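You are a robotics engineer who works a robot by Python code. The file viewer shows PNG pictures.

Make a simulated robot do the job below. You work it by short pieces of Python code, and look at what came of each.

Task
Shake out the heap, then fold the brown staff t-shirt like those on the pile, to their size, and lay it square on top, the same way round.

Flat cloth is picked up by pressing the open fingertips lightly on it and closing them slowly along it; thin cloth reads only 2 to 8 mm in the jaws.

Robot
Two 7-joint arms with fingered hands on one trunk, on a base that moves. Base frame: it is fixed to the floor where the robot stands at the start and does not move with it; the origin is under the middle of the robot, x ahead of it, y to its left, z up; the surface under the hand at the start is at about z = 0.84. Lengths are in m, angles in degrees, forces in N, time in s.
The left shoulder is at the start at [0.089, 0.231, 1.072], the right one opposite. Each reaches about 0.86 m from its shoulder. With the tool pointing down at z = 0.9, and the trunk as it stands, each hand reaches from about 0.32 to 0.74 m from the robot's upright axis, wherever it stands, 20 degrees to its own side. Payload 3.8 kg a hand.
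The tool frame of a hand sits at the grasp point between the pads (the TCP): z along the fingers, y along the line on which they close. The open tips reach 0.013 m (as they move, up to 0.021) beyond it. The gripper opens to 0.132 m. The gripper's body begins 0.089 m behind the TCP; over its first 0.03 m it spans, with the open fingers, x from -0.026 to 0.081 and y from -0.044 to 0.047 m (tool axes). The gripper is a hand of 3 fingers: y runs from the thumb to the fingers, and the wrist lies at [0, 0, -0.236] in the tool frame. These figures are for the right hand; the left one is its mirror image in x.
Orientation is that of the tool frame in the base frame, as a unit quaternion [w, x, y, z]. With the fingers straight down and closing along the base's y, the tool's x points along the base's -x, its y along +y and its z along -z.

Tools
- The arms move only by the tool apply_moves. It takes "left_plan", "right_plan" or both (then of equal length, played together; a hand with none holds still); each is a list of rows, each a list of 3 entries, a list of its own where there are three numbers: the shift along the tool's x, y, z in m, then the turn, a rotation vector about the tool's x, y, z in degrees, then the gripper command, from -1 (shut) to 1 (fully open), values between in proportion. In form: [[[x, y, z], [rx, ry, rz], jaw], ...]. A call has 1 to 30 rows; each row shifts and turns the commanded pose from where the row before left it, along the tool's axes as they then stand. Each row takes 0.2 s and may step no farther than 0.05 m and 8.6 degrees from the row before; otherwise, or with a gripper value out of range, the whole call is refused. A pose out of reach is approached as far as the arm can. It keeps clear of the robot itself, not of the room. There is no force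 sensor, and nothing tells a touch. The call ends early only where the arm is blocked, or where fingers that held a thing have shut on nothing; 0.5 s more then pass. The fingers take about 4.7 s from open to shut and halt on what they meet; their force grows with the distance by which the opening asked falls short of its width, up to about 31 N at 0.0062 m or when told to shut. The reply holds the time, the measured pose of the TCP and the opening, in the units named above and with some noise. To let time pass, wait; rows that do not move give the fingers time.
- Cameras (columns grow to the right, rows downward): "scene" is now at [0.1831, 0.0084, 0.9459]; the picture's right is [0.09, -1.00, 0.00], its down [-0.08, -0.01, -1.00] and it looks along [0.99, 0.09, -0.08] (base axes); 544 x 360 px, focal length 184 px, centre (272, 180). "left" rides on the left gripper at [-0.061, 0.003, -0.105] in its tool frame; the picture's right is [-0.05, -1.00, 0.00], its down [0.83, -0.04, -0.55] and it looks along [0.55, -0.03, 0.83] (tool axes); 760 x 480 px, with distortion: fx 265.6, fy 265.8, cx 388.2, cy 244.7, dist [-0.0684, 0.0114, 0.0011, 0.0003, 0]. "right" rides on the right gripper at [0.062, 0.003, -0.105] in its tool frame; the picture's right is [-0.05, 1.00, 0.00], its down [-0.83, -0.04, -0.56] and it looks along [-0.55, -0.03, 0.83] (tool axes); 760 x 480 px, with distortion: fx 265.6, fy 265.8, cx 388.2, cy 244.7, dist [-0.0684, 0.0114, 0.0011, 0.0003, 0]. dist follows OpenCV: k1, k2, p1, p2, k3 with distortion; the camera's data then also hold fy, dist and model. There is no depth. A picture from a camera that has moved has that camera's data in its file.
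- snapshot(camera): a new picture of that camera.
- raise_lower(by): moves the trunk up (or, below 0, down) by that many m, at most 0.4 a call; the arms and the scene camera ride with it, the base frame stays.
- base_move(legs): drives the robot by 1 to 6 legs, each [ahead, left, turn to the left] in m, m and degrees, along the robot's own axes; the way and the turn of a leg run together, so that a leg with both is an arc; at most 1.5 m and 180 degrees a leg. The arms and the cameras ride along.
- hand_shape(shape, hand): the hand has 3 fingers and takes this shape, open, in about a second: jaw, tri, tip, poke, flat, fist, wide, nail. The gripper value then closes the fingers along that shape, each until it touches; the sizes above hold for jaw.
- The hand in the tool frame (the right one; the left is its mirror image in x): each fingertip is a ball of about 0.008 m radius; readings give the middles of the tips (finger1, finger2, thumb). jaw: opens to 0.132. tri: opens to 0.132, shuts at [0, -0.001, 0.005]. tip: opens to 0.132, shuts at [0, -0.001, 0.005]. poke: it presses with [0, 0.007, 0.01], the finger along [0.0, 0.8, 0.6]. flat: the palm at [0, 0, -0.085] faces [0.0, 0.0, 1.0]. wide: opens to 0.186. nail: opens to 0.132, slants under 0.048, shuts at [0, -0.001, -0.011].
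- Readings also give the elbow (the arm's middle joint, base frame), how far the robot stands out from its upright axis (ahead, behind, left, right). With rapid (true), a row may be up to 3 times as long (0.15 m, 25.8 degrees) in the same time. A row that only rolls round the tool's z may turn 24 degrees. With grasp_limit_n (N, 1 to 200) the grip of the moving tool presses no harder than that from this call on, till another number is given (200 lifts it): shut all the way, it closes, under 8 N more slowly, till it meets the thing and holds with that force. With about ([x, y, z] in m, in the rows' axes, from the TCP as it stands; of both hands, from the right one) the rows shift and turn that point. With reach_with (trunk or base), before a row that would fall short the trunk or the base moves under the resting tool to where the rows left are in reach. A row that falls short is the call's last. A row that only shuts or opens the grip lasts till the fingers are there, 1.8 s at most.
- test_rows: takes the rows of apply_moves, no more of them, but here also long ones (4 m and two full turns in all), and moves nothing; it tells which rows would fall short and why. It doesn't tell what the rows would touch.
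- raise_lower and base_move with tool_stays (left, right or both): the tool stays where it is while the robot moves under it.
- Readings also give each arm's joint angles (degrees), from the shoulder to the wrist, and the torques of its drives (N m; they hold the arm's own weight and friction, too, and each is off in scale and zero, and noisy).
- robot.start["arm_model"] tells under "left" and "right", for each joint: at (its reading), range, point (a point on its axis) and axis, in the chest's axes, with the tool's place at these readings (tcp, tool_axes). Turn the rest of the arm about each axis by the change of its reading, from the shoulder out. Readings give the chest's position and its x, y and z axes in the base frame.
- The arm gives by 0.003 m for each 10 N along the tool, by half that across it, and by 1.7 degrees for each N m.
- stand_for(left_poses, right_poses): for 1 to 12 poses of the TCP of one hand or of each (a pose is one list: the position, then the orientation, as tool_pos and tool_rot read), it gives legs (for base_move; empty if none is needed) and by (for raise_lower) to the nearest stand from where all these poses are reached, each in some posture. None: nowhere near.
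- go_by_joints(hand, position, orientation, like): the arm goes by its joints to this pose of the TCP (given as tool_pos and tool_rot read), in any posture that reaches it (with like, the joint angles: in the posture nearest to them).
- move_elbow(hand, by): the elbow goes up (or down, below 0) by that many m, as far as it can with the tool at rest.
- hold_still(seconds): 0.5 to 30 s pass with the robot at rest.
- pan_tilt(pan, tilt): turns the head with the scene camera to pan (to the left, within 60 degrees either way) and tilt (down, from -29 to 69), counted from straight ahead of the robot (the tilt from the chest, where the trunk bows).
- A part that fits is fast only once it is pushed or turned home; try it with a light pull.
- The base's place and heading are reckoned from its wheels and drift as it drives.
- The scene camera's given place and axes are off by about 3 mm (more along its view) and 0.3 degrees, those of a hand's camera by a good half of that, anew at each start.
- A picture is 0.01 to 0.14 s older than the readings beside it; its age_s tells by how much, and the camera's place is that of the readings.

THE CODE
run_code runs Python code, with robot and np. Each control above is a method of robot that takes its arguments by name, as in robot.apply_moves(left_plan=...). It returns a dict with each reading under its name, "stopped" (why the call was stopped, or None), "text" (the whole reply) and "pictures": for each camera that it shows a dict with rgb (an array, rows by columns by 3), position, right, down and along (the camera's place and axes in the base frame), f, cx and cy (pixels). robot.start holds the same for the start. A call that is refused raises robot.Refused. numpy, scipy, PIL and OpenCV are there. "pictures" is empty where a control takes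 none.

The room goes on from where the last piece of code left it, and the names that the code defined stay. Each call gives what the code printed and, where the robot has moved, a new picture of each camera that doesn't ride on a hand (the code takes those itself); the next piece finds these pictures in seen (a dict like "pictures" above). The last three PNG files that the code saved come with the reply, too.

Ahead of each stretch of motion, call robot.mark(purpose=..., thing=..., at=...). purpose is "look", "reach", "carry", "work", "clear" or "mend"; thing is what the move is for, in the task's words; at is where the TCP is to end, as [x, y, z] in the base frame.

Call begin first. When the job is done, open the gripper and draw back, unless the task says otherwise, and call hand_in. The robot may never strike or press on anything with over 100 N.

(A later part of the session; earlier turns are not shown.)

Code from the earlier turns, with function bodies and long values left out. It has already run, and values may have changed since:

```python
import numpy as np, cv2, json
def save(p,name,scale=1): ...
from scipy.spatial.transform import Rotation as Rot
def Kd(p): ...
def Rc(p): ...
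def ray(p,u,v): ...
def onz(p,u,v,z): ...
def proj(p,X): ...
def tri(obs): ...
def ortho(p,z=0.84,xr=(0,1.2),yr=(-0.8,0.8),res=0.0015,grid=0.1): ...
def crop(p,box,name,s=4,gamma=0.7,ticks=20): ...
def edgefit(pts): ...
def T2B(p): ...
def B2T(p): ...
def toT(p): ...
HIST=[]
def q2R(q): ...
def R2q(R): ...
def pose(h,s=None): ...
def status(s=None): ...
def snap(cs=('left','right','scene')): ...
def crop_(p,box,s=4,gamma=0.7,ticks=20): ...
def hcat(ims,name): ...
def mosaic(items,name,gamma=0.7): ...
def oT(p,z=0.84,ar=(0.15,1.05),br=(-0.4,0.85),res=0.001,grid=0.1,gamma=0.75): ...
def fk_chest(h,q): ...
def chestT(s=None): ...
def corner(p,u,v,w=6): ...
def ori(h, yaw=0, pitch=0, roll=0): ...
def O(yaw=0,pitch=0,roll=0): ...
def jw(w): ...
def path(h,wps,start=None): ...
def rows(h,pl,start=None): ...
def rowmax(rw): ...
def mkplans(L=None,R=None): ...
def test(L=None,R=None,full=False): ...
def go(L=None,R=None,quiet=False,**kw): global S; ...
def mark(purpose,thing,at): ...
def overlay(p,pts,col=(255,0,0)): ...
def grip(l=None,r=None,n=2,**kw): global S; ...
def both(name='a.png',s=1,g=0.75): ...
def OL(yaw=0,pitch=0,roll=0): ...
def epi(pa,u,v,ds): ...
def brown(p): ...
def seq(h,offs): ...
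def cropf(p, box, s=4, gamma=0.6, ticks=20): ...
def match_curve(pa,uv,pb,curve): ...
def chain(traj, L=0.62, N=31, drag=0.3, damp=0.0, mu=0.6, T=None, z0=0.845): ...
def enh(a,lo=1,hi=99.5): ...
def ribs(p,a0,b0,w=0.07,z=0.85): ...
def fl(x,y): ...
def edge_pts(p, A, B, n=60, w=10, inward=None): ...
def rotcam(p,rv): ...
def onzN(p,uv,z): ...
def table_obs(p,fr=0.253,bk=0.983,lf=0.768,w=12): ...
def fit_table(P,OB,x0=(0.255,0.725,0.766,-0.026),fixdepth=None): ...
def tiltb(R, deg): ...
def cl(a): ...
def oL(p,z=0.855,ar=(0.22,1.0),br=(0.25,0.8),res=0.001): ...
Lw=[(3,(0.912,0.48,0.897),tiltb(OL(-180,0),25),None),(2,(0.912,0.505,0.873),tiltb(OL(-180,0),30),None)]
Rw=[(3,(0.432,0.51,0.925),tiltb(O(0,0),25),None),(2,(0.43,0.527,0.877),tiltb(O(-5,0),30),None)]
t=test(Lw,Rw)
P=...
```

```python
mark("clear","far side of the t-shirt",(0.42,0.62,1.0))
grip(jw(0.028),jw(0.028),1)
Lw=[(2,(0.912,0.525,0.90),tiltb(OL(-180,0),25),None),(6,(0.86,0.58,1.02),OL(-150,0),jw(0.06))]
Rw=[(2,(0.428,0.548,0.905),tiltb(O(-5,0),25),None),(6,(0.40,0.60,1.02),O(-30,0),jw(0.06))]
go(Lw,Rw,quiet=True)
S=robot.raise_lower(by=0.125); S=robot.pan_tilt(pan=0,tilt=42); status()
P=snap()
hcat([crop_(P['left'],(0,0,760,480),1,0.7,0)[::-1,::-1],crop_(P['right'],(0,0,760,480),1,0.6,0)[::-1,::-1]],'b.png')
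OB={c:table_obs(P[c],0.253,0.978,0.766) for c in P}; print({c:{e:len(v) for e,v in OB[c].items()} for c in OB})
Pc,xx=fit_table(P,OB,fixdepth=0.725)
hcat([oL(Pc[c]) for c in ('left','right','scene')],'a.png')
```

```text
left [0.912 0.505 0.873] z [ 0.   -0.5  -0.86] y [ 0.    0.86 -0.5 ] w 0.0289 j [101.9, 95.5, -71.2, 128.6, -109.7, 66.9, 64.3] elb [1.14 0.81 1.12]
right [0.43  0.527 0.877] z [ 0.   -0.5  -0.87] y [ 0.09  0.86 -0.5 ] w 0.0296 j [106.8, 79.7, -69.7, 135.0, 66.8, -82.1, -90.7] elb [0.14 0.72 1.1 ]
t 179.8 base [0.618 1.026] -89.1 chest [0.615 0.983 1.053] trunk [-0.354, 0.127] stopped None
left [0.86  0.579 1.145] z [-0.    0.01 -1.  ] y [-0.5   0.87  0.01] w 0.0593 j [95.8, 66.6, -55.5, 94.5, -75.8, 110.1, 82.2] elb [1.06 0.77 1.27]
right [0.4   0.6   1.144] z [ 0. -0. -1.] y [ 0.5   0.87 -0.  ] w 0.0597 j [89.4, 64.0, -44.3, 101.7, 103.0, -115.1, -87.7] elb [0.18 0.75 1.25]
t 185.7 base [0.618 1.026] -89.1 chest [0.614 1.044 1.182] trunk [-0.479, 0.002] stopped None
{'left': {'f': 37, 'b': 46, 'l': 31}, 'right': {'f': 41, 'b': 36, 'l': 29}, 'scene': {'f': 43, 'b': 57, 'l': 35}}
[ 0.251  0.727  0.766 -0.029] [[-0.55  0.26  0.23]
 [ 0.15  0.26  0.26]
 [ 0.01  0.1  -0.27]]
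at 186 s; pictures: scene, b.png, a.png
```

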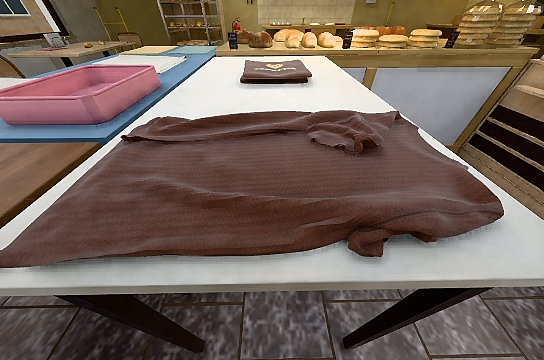

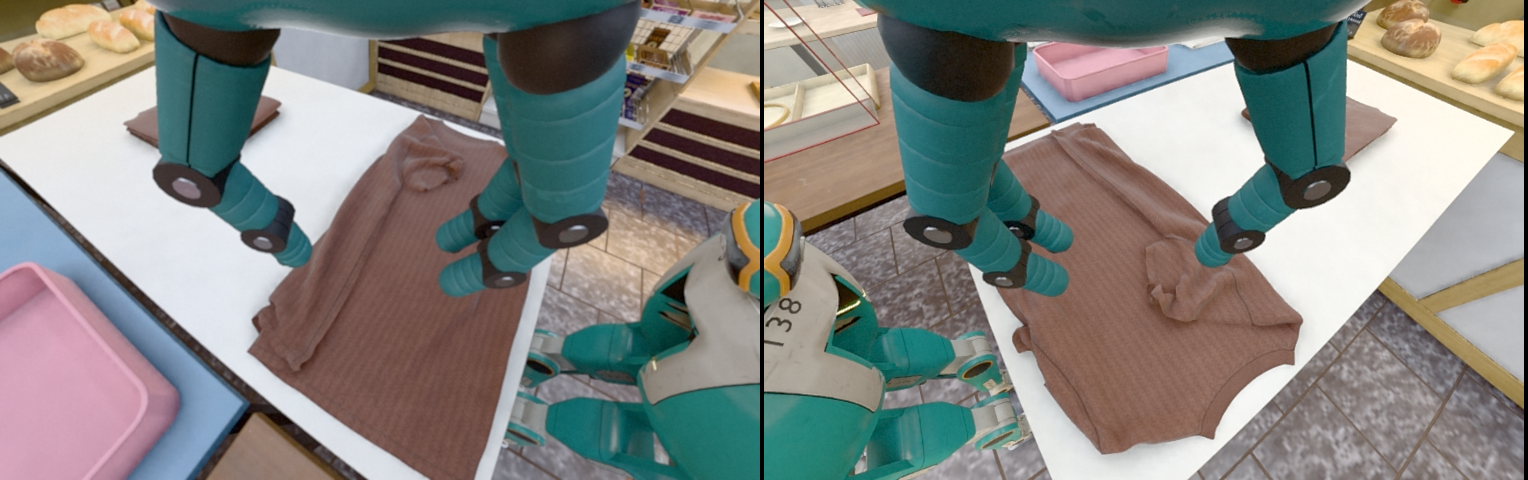

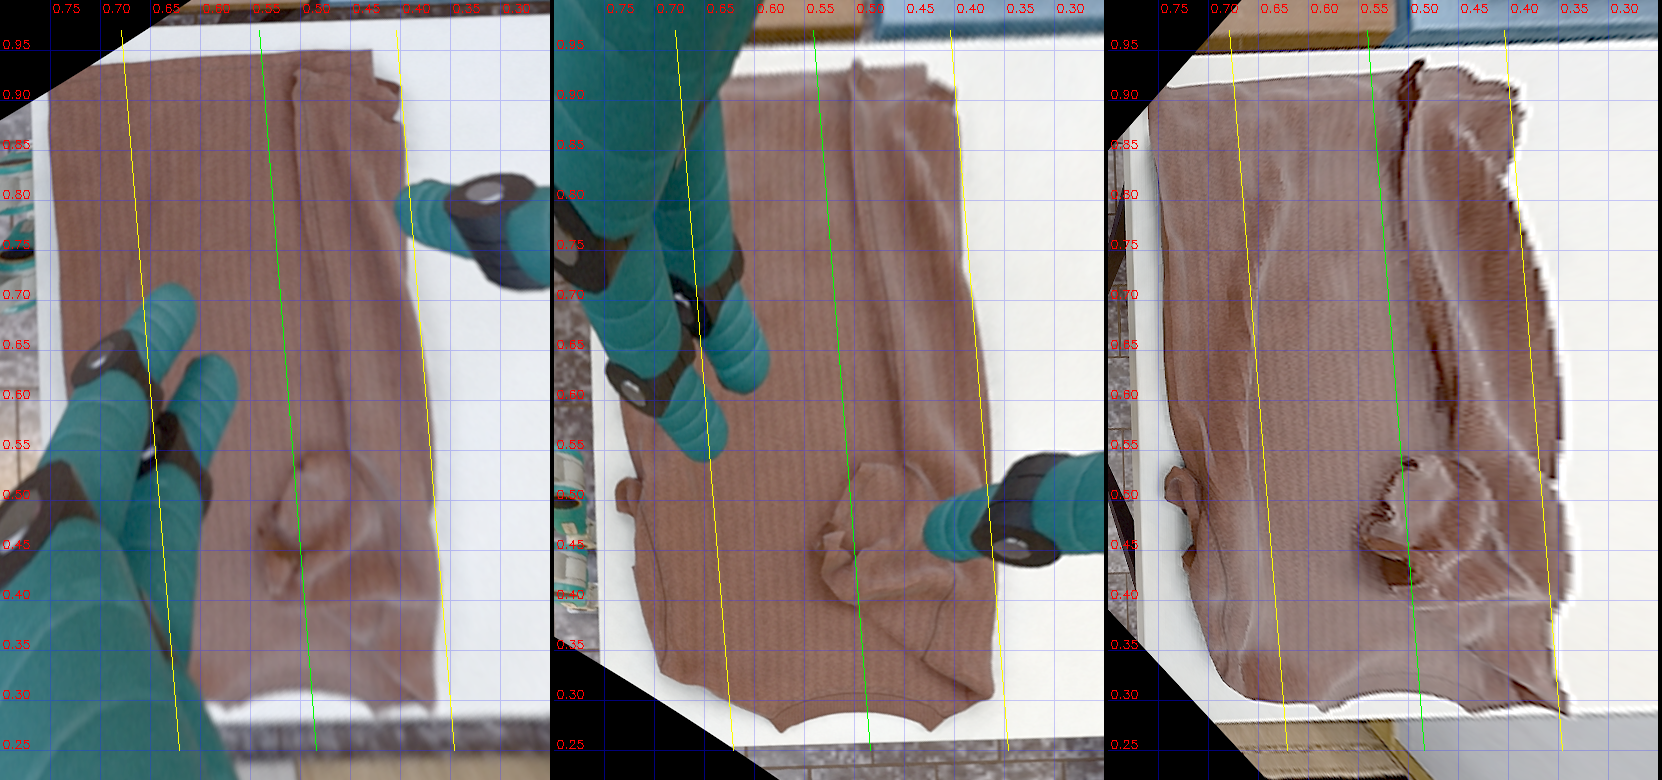

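```python
Pf=Pc
Lw=[(8,(0.895,0.738,0.92),OL(-178,0),jw(0.044))]
Rw=[(8,(0.36,0.686,0.925),O(14,0),jw(0.05))]
t=test(Lw+[(3,(0.895,0.738,0.856),None,None)],Rw+[(3,(0.36,0.686,0.856),None,None)])
if 'every row is in reach' in t:
    mark("reach","near shoulder and hem corner",(0.36,0.686,0.925))
    go(Lw,Rw)
    P=snap()
    hcat([cropf(P['left'],(250,60,530,360),3),cropf(P['right'],(250,60,530,360),3)],'a.png')
    hcat([oT(P['left'],0.85,(0.78,0.98),(0.62,0.82),0.0004,0.02,0.6),oT(P['right'],0.855,(0.27,0.55),(0.58,0.80),0.0004,0.02,0.6)],'b.png')
```

```text
left 11 (np.float64(0.0468), np.float64(3.5))
right 11 (np.float64(0.0359), np.float64(5.5))
every row is in reach
left fingertips at the last pose, as now bent (base frame): [[1.12, 0.409, 0.851], [1.097, 0.417, 0.851], [1.084, 0.34, 0.852]]
right fingertips at the last pose, as now bent (base frame): [[0.57, 0.557, 0.852], [0.593, 0.554, 0.852], [0.573, 0.479, 0.853]]
left [0.895 0.738 0.919] z [ 0. -0. -1.] y [-0.04  1.   -0.  ] w 0.0441 j [68.8, 88.1, -68.6, 138.7, -93.8, 77.2, 68.8] elb [1.15 0.88 1.22]
right [0.359 0.687 0.925] z [-0. -0. -1.] y [-0.24  0.97 -0.  ] w 0.0495 j [65.9, 79.6, -60.6, 130.2, 86.9, -84.3, -127.1] elb [0.1  0.83 1.19]
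t 187.8 base [0.618 1.026] -89.1 chest [0.614 1.045 1.182] trunk [-0.479, 0.002] stopped None
["left joints allow a turn about the tool's z of: [240.0, -100.0]", "right joints allow a turn about the tool's z of: [300.0, -40.0]"]
at 188 s; pictures: scene, a.png, b.png
```

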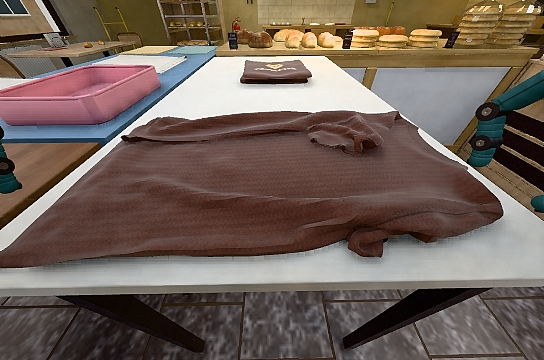

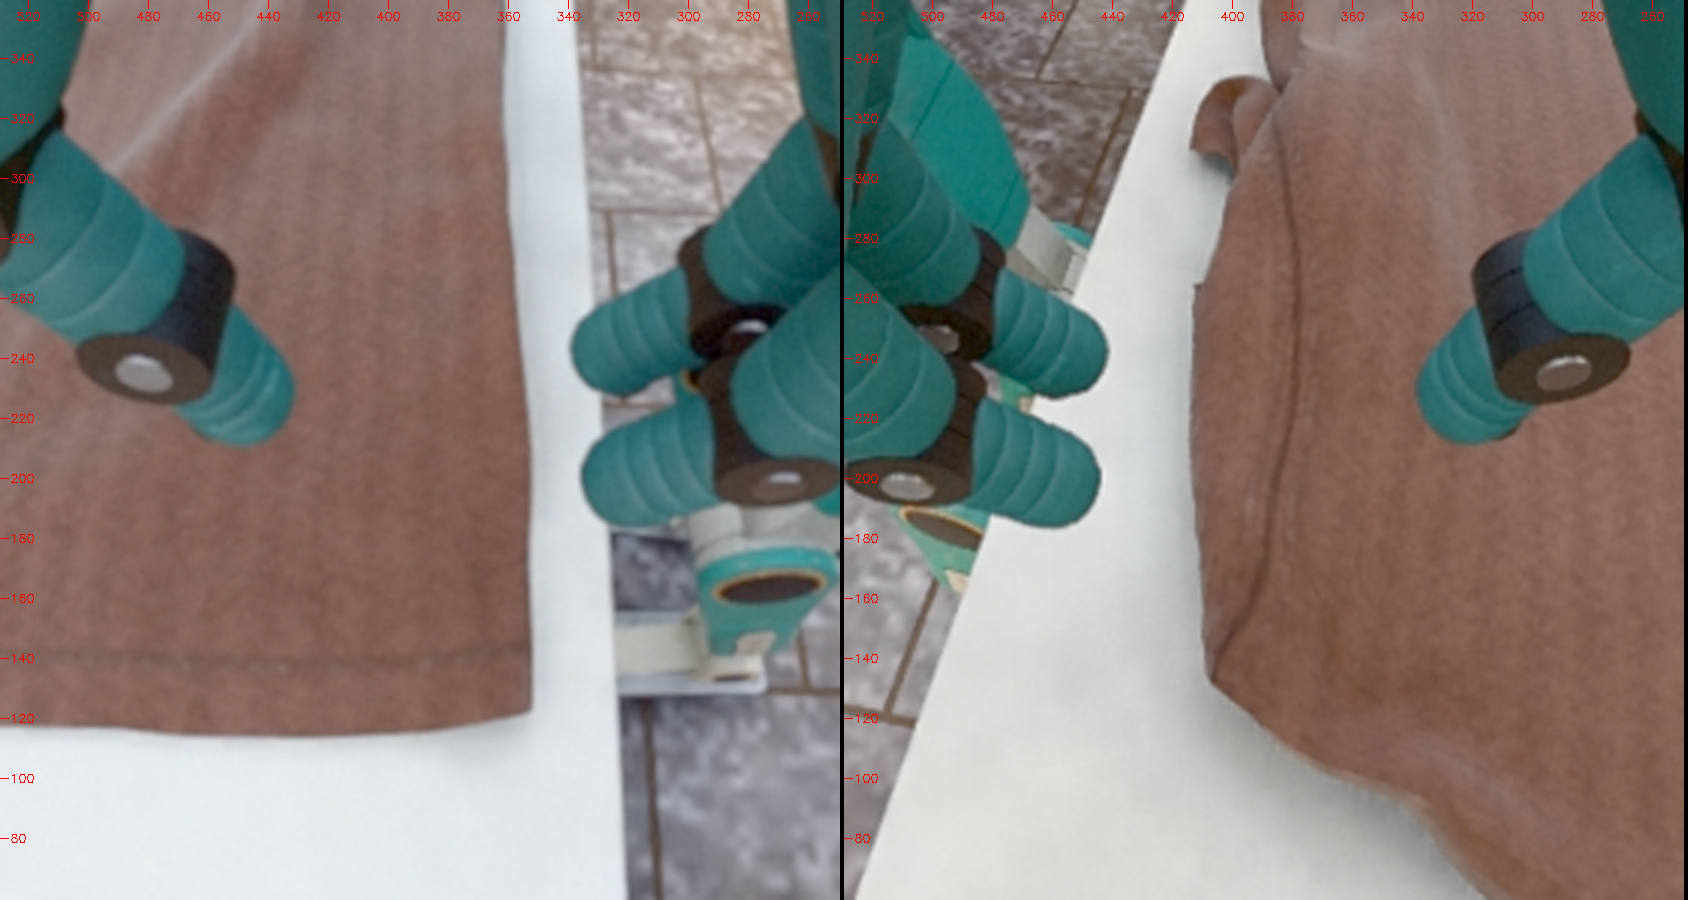

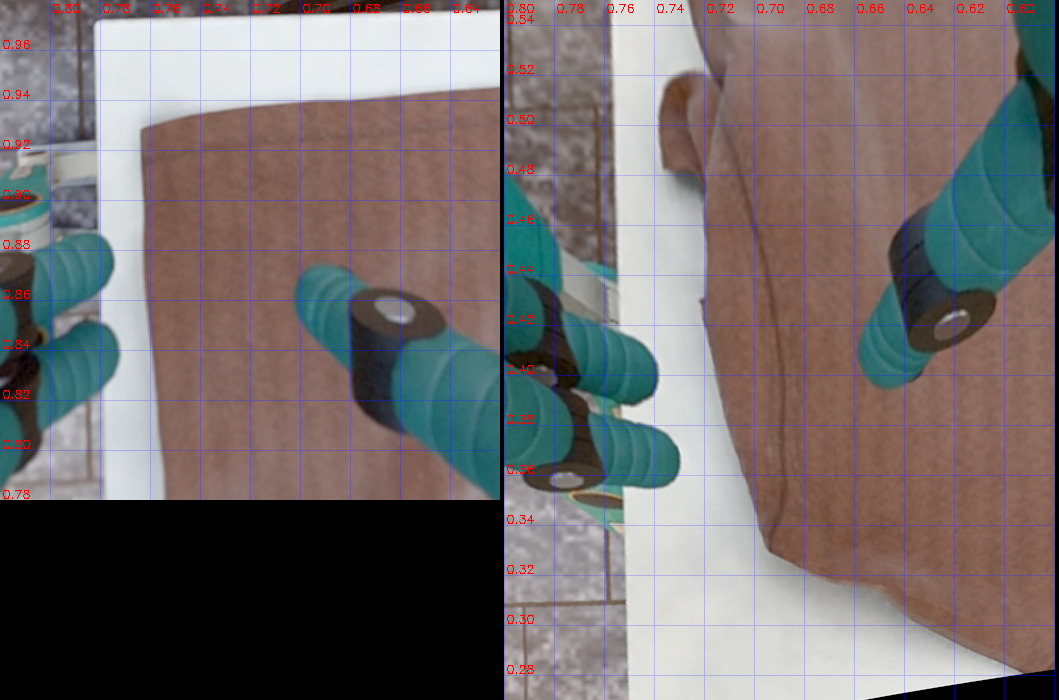

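```python
mark("reach","near shoulder and hem corner",(0.362,0.688,0.857))
go([(4,(0.90,0.748,0.856),None,None)],[(4,(0.362,0.688,0.857),None,None)],quiet=True)
grip(-1,-1,2)
print(S['left_fingertips'],S['right_fingertips'])
Pa=snap()
hcat([cropf(Pa['left'],(280,120,500,330),3),cropf(Pa['right'],(280,120,500,330),3)],'c.png')
mark("work","fold the near side of the t-shirt",(0.358,0.645,0.92))
go([(2,(0.902,0.735,0.895),None,None),(3,(0.905,0.675,0.93),None,None)],[(2,(0.36,0.68,0.895),None,None),(3,(0.357,0.635,0.925),O(8,0),None)])
P=snap()
hcat([crop_(P['left'],(0,0,760,480),1,0.7,0)[::-1,::-1],crop_(P['right'],(0,0,760,480),1,0.6,0)[::-1,::-1]],'b.png')
mosaic([(P['scene'],(0,90,544,300),3)],'a.png',0.55)
```

```text
left [0.9   0.748 0.856] z [-0. -0. -1.] y [-0.04  1.   -0.  ] w 0.0 j [60.4, 84.9, -72.8, 137.2, -105.7, 72.1, 70.4] elb [1.15 0.88 1.19]
right [0.363 0.688 0.858] z [-0. -0. -1.] y [-0.24  0.97 -0.  ] w 0.0 j [59.4, 74.8, -65.2, 127.6, 76.4, -79.6, -126.2] elb [0.1  0.83 1.16]
t 192.5 base [0.618 1.026] -89.1 chest [0.614 1.045 1.182] trunk [-0.479, 0.002] stopped None
[[-0.0116, -0.0062, 0.001], [0.0124, -0.0024, 0.0017], [0.0004, 0.0098, -0.0012]] [[0.0122, 0.0055, 0.0062], [-0.0122, 0.0062, 0.0056], [0.0005, -0.0124, 0.0049]]
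left [0.904 0.675 0.931] z [ 0.  0. -1.] y [-0.04  1.    0.  ] w 0.0 j [70.5, 82.7, -65.9, 125.4, -90.4, 81.1, 60.4] elb [1.14 0.85 1.21]
right [0.357 0.635 0.924] z [-0.    0.01 -1.  ] y [-0.14  0.99  0.01] w 0.0 j [67.6, 74.2, -60.3, 118.3, 87.4, -86.6, -128.5] elb [0.12 0.81 1.18]
t 194.1 base [0.618 1.026] -89.1 chest [0.614 1.045 1.182] trunk [-0.479, 0.002] stopped None
["left joints allow a turn about the tool's z of: [230.0, -110.0]", "right joints allow a turn about the tool's z of: [300.0, -40.0]"]
at 195 s; pictures: scene, c.png, b.png, a.png
```

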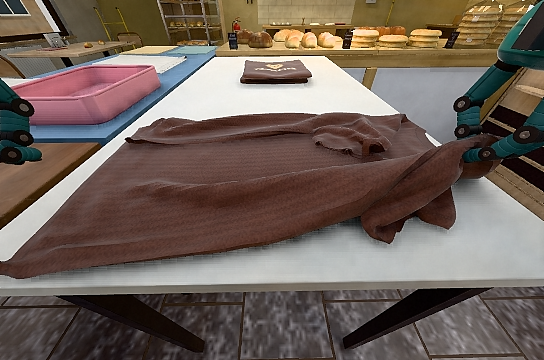

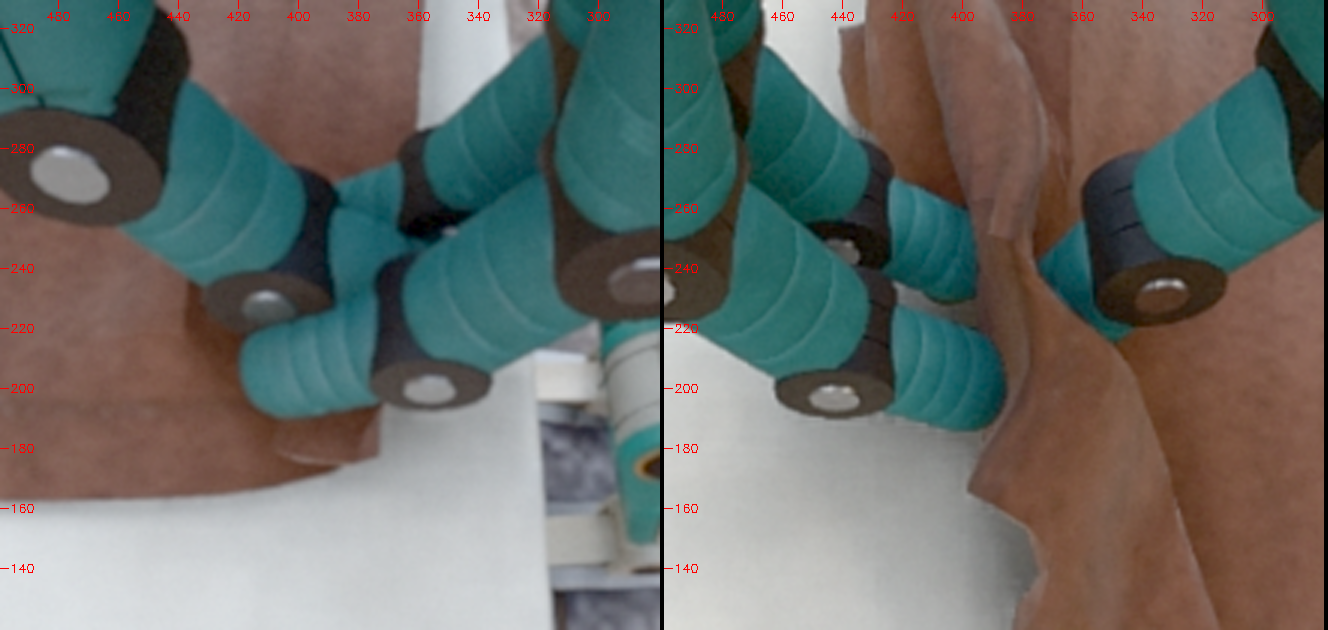

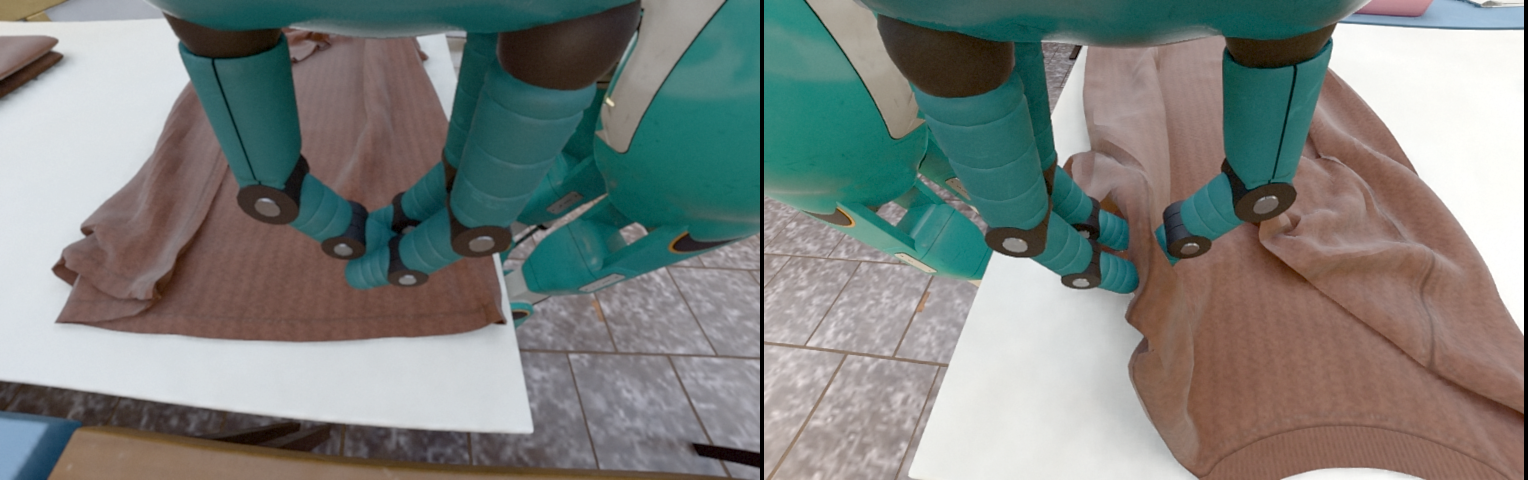

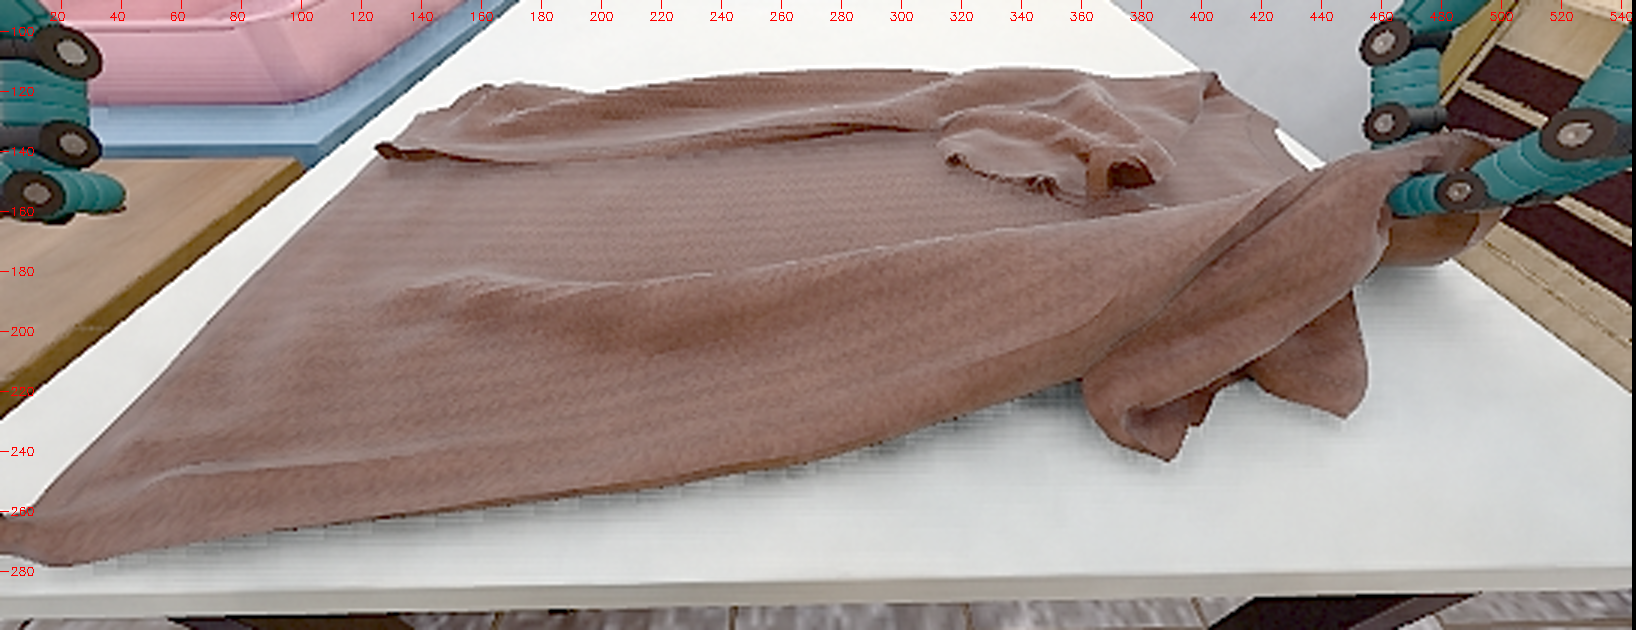

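```python
H0=HIST[-3]['left'];H1=HIST[-2]['left'];H2=P['left']
print(H0['position'],H1['position'],H2['position'])
for H in (H0,H1,H2): print(proj(H,[(0.972,0.783,0.84)]))
o=[corner(H,*proj(H,[(0.976,0.785,0.84)])[0],w=9) for H in (H0,H1,H2)]; print([x[1:] for x in o]); print(tri(o),tri([o[0],o[2]]))
hcat([oT(P['left'],0.845,(0.76,0.99),(0.62,0.82),0.0004,0.02,0.6),oL(P['right'],0.85)],'a.png')
```

```text
[0.957 0.745 1.025] [0.962 0.754 0.962] [0.965 0.682 1.036]
[[322.709  36.641]]
[[314.027  35.227]]
[[226.324  48.134]]
[(320.7705078125, 35.49570846557617), (305.10394287109375, 17.9598445892334), (226.0038604736328, 46.70179748535156)]
(array([0.974, 0.785, 0.838]), [0.0016807655978278663, 0.0033643424343685643, 0.0017082513335528102]) (array([0.973, 0.785, 0.837]), [4.072165788918076e-05, 4.072165788956049e-05])
at 195 s; pictures: a.png
```

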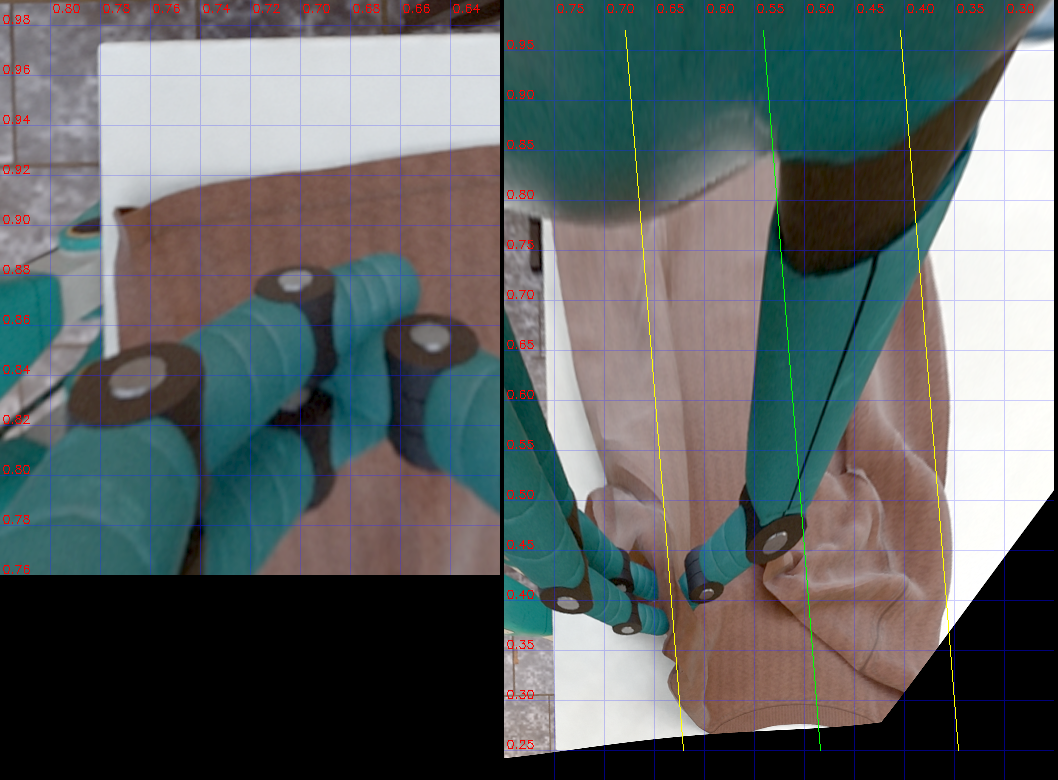

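```python
mark("mend","near hem corner",(0.883,0.753,0.849))
go([(5,(0.885,0.75,0.90),None,jw(0.046)),(4,(0.883,0.753,0.865),None,None),(2,(0.883,0.753,0.849),None,None)])
grip(l=-1,n=2)
print(S['left_fingertips'],S['right_fingertips'])
Pa=snap()
hcat([cropf(Pa['left'],(280,120,500,330),3)],'c.png')
```

```text
left [0.884 0.752 0.852] z [-0.   -0.01 -1.  ] y [-0.04  1.   -0.01] w 0.0476 j [60.1, 82.0, -72.7, 138.9, -108.6, 73.6, 74.8] elb [1.15 0.87 1.18]
right [0.357 0.636 0.923] z [-0.    0.01 -1.  ] y [-0.14  0.99  0.01] w 0.0 j [67.7, 74.3, -60.3, 118.6, 87.3, -86.6, -128.4] elb [0.12 0.81 1.18]
t 197.7 base [0.618 1.026] -89.1 chest [0.614 1.045 1.182] trunk [-0.479, 0.002] stopped None
["left joints allow a turn about the tool's z of: [250.0, -100.0]"]
left [0.883 0.766 0.85 ] z [-0.    0.03 -1.  ] y [-0.03  1.    0.03] w 0.0172 j [60.0, 81.9, -73.2, 139.2, -106.8, 74.1, 74.3] elb [1.15 0.87 1.18]
right [0.357 0.637 0.925] z [-0.  0. -1.] y [-0.14  0.99  0.  ] w 0.0 j [67.8, 74.4, -60.1, 118.7, 87.3, -86.6, -128.3] elb [0.12 0.81 1.18]
t 199.2 base [0.618 1.026] -89.1 chest [0.614 1.046 1.181] trunk [-0.479, 0.002] stopped None
[[-0.012, 0.016, 0.0032], [0.0119, 0.0163, 0.0036], [0.0003, 0.004, -0.0073]] [[0.0122, 0.0055, 0.0062], [-0.0122, 0.0062, 0.0056], [0.0005, -0.0124, 0.0049]]
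at 200 s; pictures: scene, c.png
```

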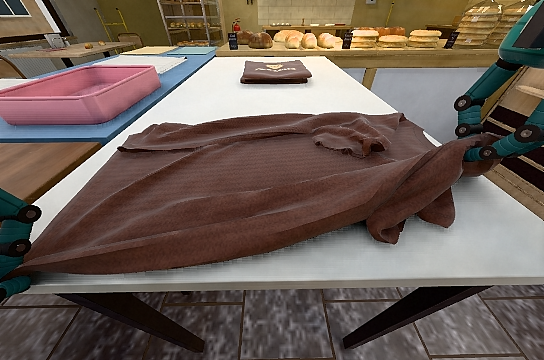

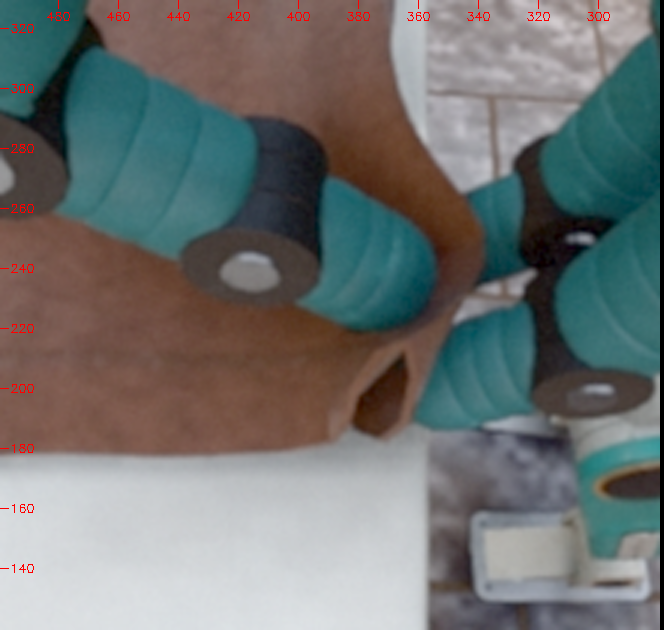

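```python
mark("mend","near hem corner",(0.885,0.76,0.885))
go([(3,(0.883,0.766,0.865),OL(-178,0),None),(3,(0.887,0.762,0.89),None,None)])
print(S['left_fingertips'],S['right_fingertips'])
P=snap()
hcat([crop_(P['left'],(0,0,760,480),1,0.7,0)[::-1,::-1],oL(P['left'],0.85,(0.5,1.0),(0.3,0.82)),oL(P['scene'],0.855,res=0.0015)],'b.png')
```

```text
left [0.888 0.751 0.889] z [ 0.   -0.03 -1.  ] y [-0.04  1.   -0.03] w 0.0047 j [63.4, 86.0, -69.2, 141.8, -102.7, 75.6, 73.8] elb [1.15 0.88 1.2 ]
right [0.357 0.635 0.924] z [-0.    0.01 -1.  ] y [-0.14  0.99  0.01] w 0.0 j [67.7, 74.4, -60.2, 118.7, 87.3, -86.6, -128.3] elb [0.12 0.81 1.18]
t 201.6 base [0.618 1.026] -89.1 chest [0.614 1.044 1.181] trunk [-0.479, 0.002] stopped None
["left joints allow a turn about the tool's z of: [240.0, -100.0]"]
[[-0.0122, 0.0106, 0.0064], [0.0124, 0.0109, 0.0059], [0.0003, 0.0035, -0.005]] [[0.0122, 0.0055, 0.0062], [-0.0122, 0.0062, 0.0056], [0.0005, -0.0124, 0.0049]]
at 202 s; pictures: scene, b.png
```

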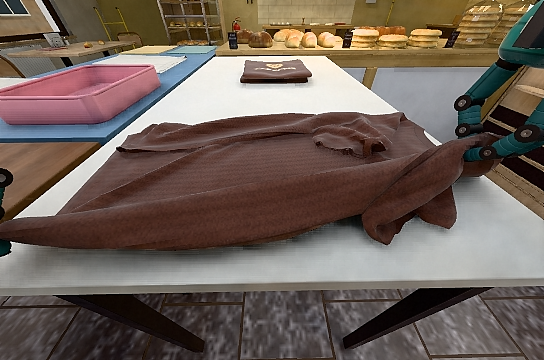

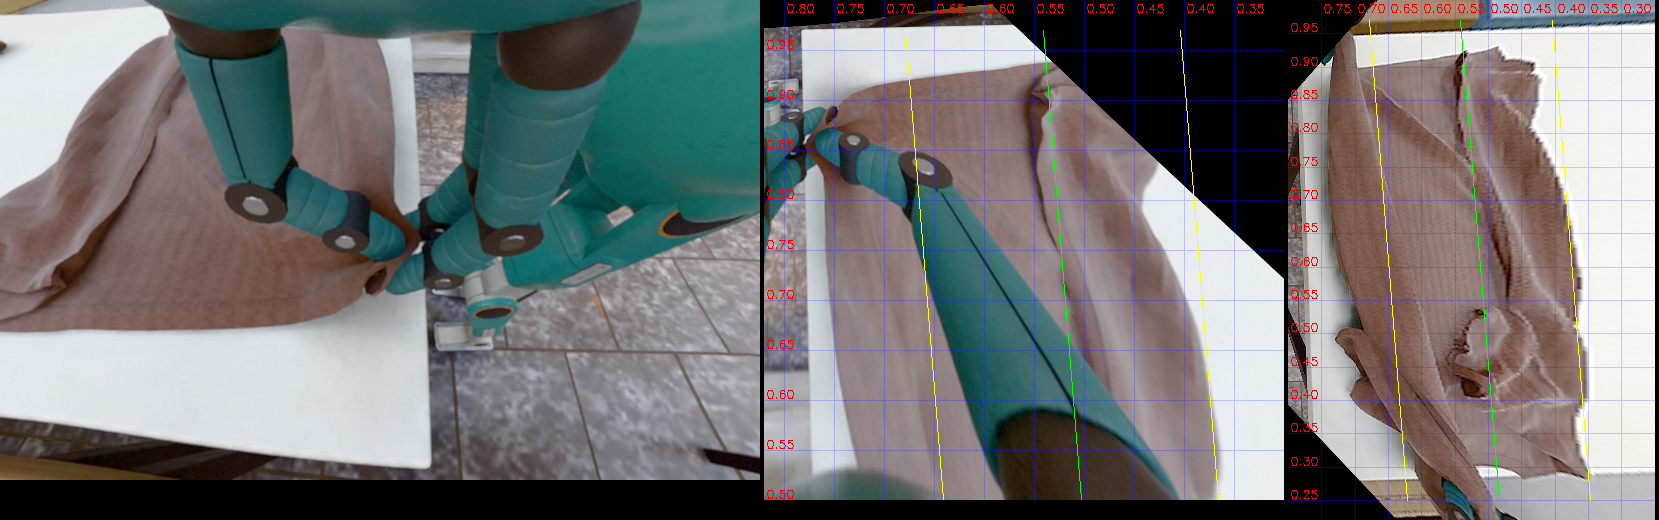

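```python
Lw=[(3,(0.895,0.715,0.92),tiltb(OL(-180,0),-5),None),(3,(0.90,0.66,0.91),tiltb(OL(-180,0),-20),None),(2,(0.90,0.635,0.875),tiltb(OL(-180,0),-30),None)]
Rw=[(3,(0.354,0.615,0.922),tiltb(O(4,0),-8),None),(3,(0.352,0.595,0.905),tiltb(O(0,0),-20),None),(2,(0.352,0.585,0.88),tiltb(O(0,0),-30),None)]
t=test(Lw,Rw)
if 'every row is in reach' in t:
    mark("work","fold the near side of the t-shirt",(0.90,0.635,0.875))
    go(Lw,Rw)
    P=snap()
    hcat([crop_(P['left'],(0,0,760,480),1,0.7,0)[::-1,::-1],crop_(P['right'],(0,0,760,480),1,0.6,0)[::-1,::-1]],'b.png')
    mosaic([(P['scene'],(0,90,544,300),3)],'a.png',0.55)
    hcat([oL(P['left']),oL(P['right']),oL(P['scene'],0.85)],'c.png')
```

```text
left 8 (np.float64(0.0246), np.float64(5.0))
right 8 (np.float64(0.0151), np.float64(5.0))
every row is in reach
left fingertips at the last pose, as now bent (base frame): [[1.081, 0.287, 0.875], [1.058, 0.295, 0.875], [1.066, 0.28, 0.881]]
right fingertips at the last pose, as now bent (base frame): [[0.525, 0.435, 0.877], [0.548, 0.427, 0.878], [0.531, 0.416, 0.869]]
left [0.9   0.635 0.874] z [ 0.    0.5  -0.87] y [-0.    0.87  0.5 ] w 0.0043 j [73.6, 58.1, -74.4, 82.3, -75.8, 100.1, 38.2] elb [1.06 0.76 1.15]
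right [0.352 0.584 0.88 ] z [ 0.01  0.49 -0.87] y [0.   0.87 0.49] w 0.0 j [73.0, 50.6, -67.1, 69.1, 99.4, -106.0, -144.9] elb [0.21 0.73 1.13]
t 204.6 base [0.618 1.026] -89.1 chest [0.614 1.045 1.182] trunk [-0.479, 0.002] stopped None
["left joints allow a turn about the tool's z of: [210.0, -140.0]", "right joints allow a turn about the tool's z of: [320.0, -20.0]"]
at 205 s; pictures: scene, b.png, a.png, c.png
```

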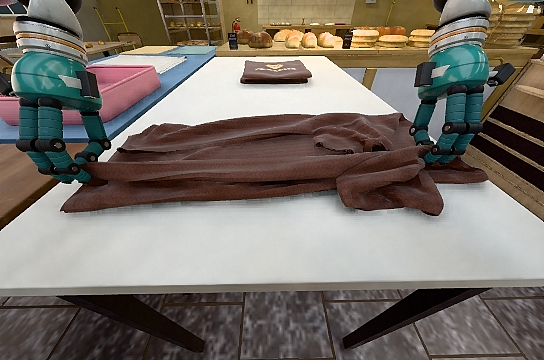

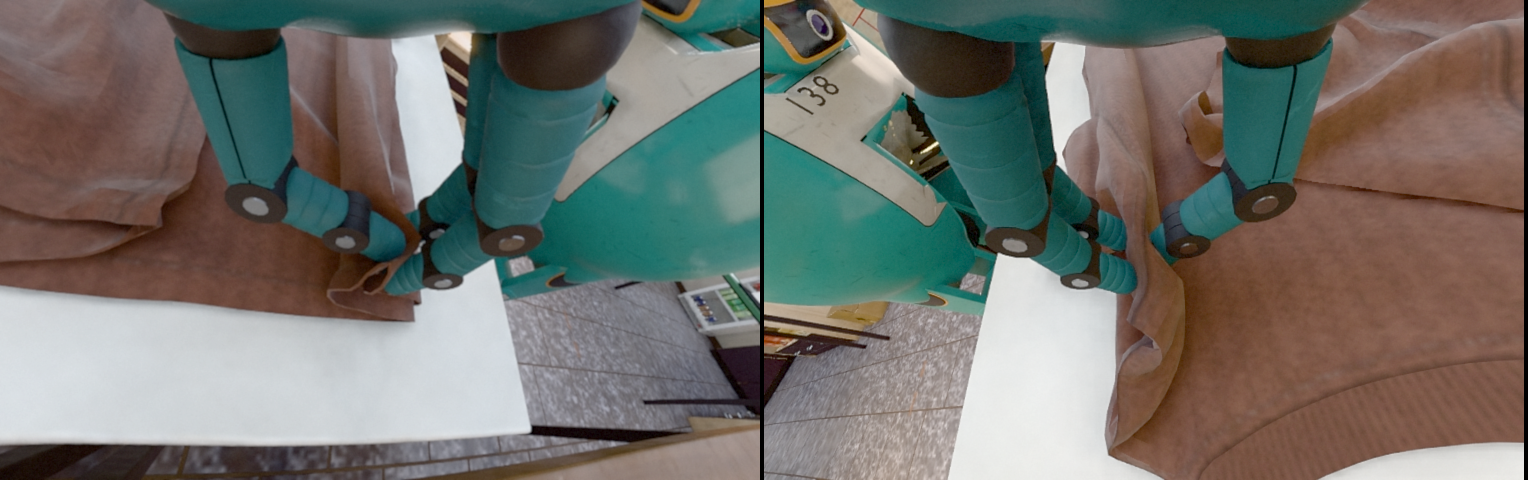

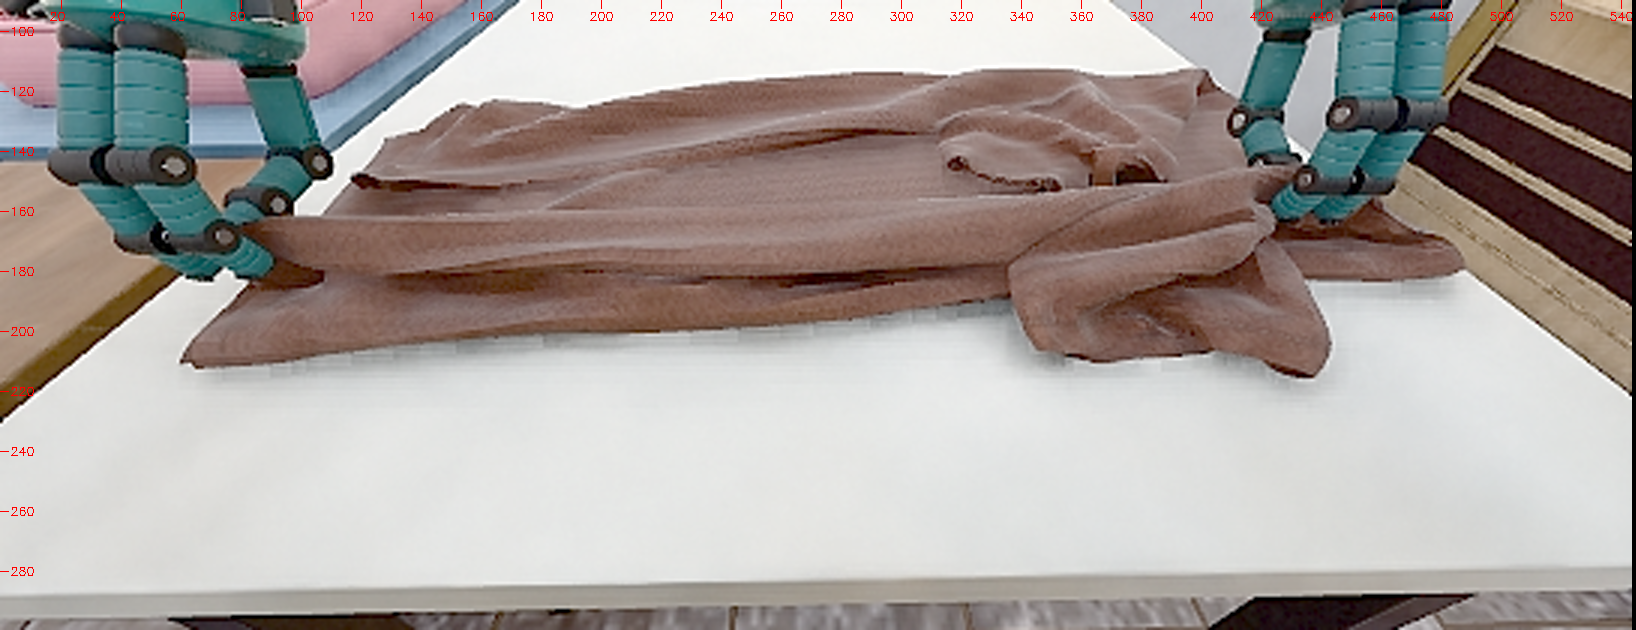

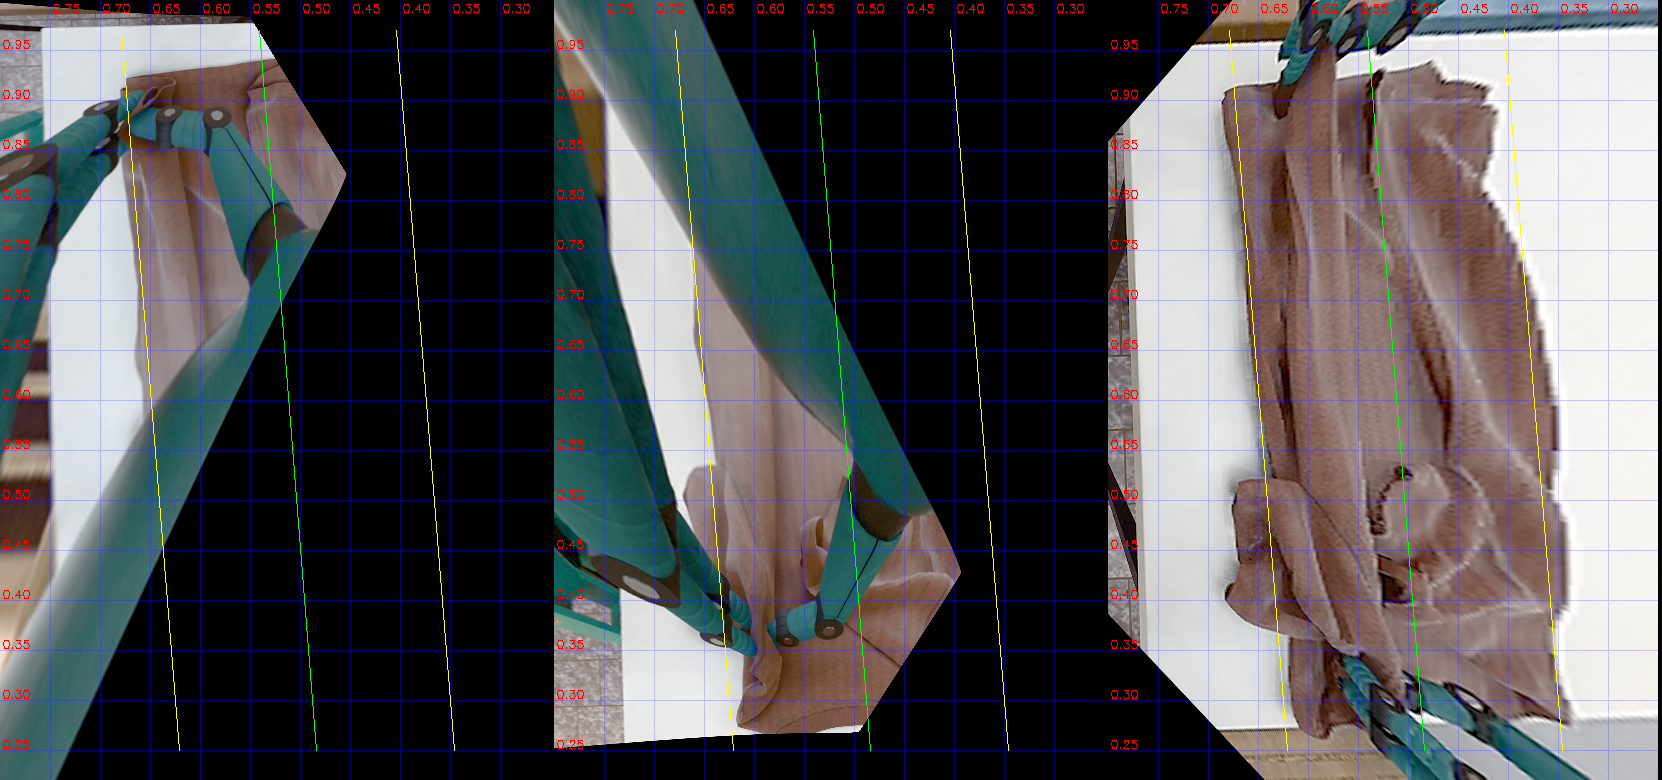

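```python
mark("clear","near side of the t-shirt",(0.42,0.60,1.0))
go([(2,(0.90,0.645,0.872),None,None)],[(2,(0.352,0.592,0.876),None,None)],quiet=True)
grip(jw(0.03),jw(0.03),1)
Lw=[(3,(0.902,0.62,0.91),tiltb(OL(-180,0),-25),None),(6,(0.84,0.60,1.06),OL(-160,0),jw(0.09))]
Rw=[(3,(0.35,0.568,0.915),tiltb(O(0,0),-25),None),(6,(0.40,0.63,1.0),O(0,0),jw(0.07))]
go(Lw,Rw)
P=snap()
hcat([crop_(P['left'],(0,0,760,480),1,0.7,0)[::-1,::-1],crop_(P['right'],(0,0,760,480),1,0.6,0)[::-1,::-1]],'b.png')
mosaic([(P['scene'],(40,90,520,250),3)],'a.png',0.55)
hcat([oL(P['left']),oL(P['right']),oL(P['scene'],0.85)],'c.png')
```

```text
left [0.9   0.645 0.873] z [ 0.    0.5  -0.87] y [-0.    0.87  0.5 ] w 0.0304 j [72.9, 59.4, -74.3, 85.2, -75.7, 99.3, 39.6] elb [1.06 0.77 1.15]
right [0.352 0.591 0.876] z [ 0.01  0.5  -0.87] y [0.   0.87 0.5 ] w 0.0296 j [72.1, 51.1, -67.0, 70.8, 99.6, -105.8, -144.0] elb [0.21 0.73 1.13]
t 206.8 base [0.618 1.026] -89.1 chest [0.614 1.045 1.182] trunk [-0.479, 0.002] stopped None
left [0.84 0.6  1.06] z [ 0.  0. -1.] y [-0.34  0.94  0.  ] w 0.0881 j [91.8, 68.9, -64.9, 106.5, -77.8, 96.6, 78.3] elb [1.08 0.78 1.26]
right [0.401 0.631 1.   ] z [-0. -0. -1.] y [-0.  1. -0.] w 0.0694 j [78.1, 69.8, -57.4, 117.9, 94.9, -95.1, -113.9] elb [0.14 0.78 1.21]
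t 209.5 base [0.618 1.026] -89.1 chest [0.614 1.045 1.182] trunk [-0.479, 0.002] stopped None
["left joints allow a turn about the tool's z of: [250.0, -90.0]", "right joints allow a turn about the tool's z of: [280.0, -50.0]"]
at 210 s; pictures: scene, b.png, a.png, c.png
```

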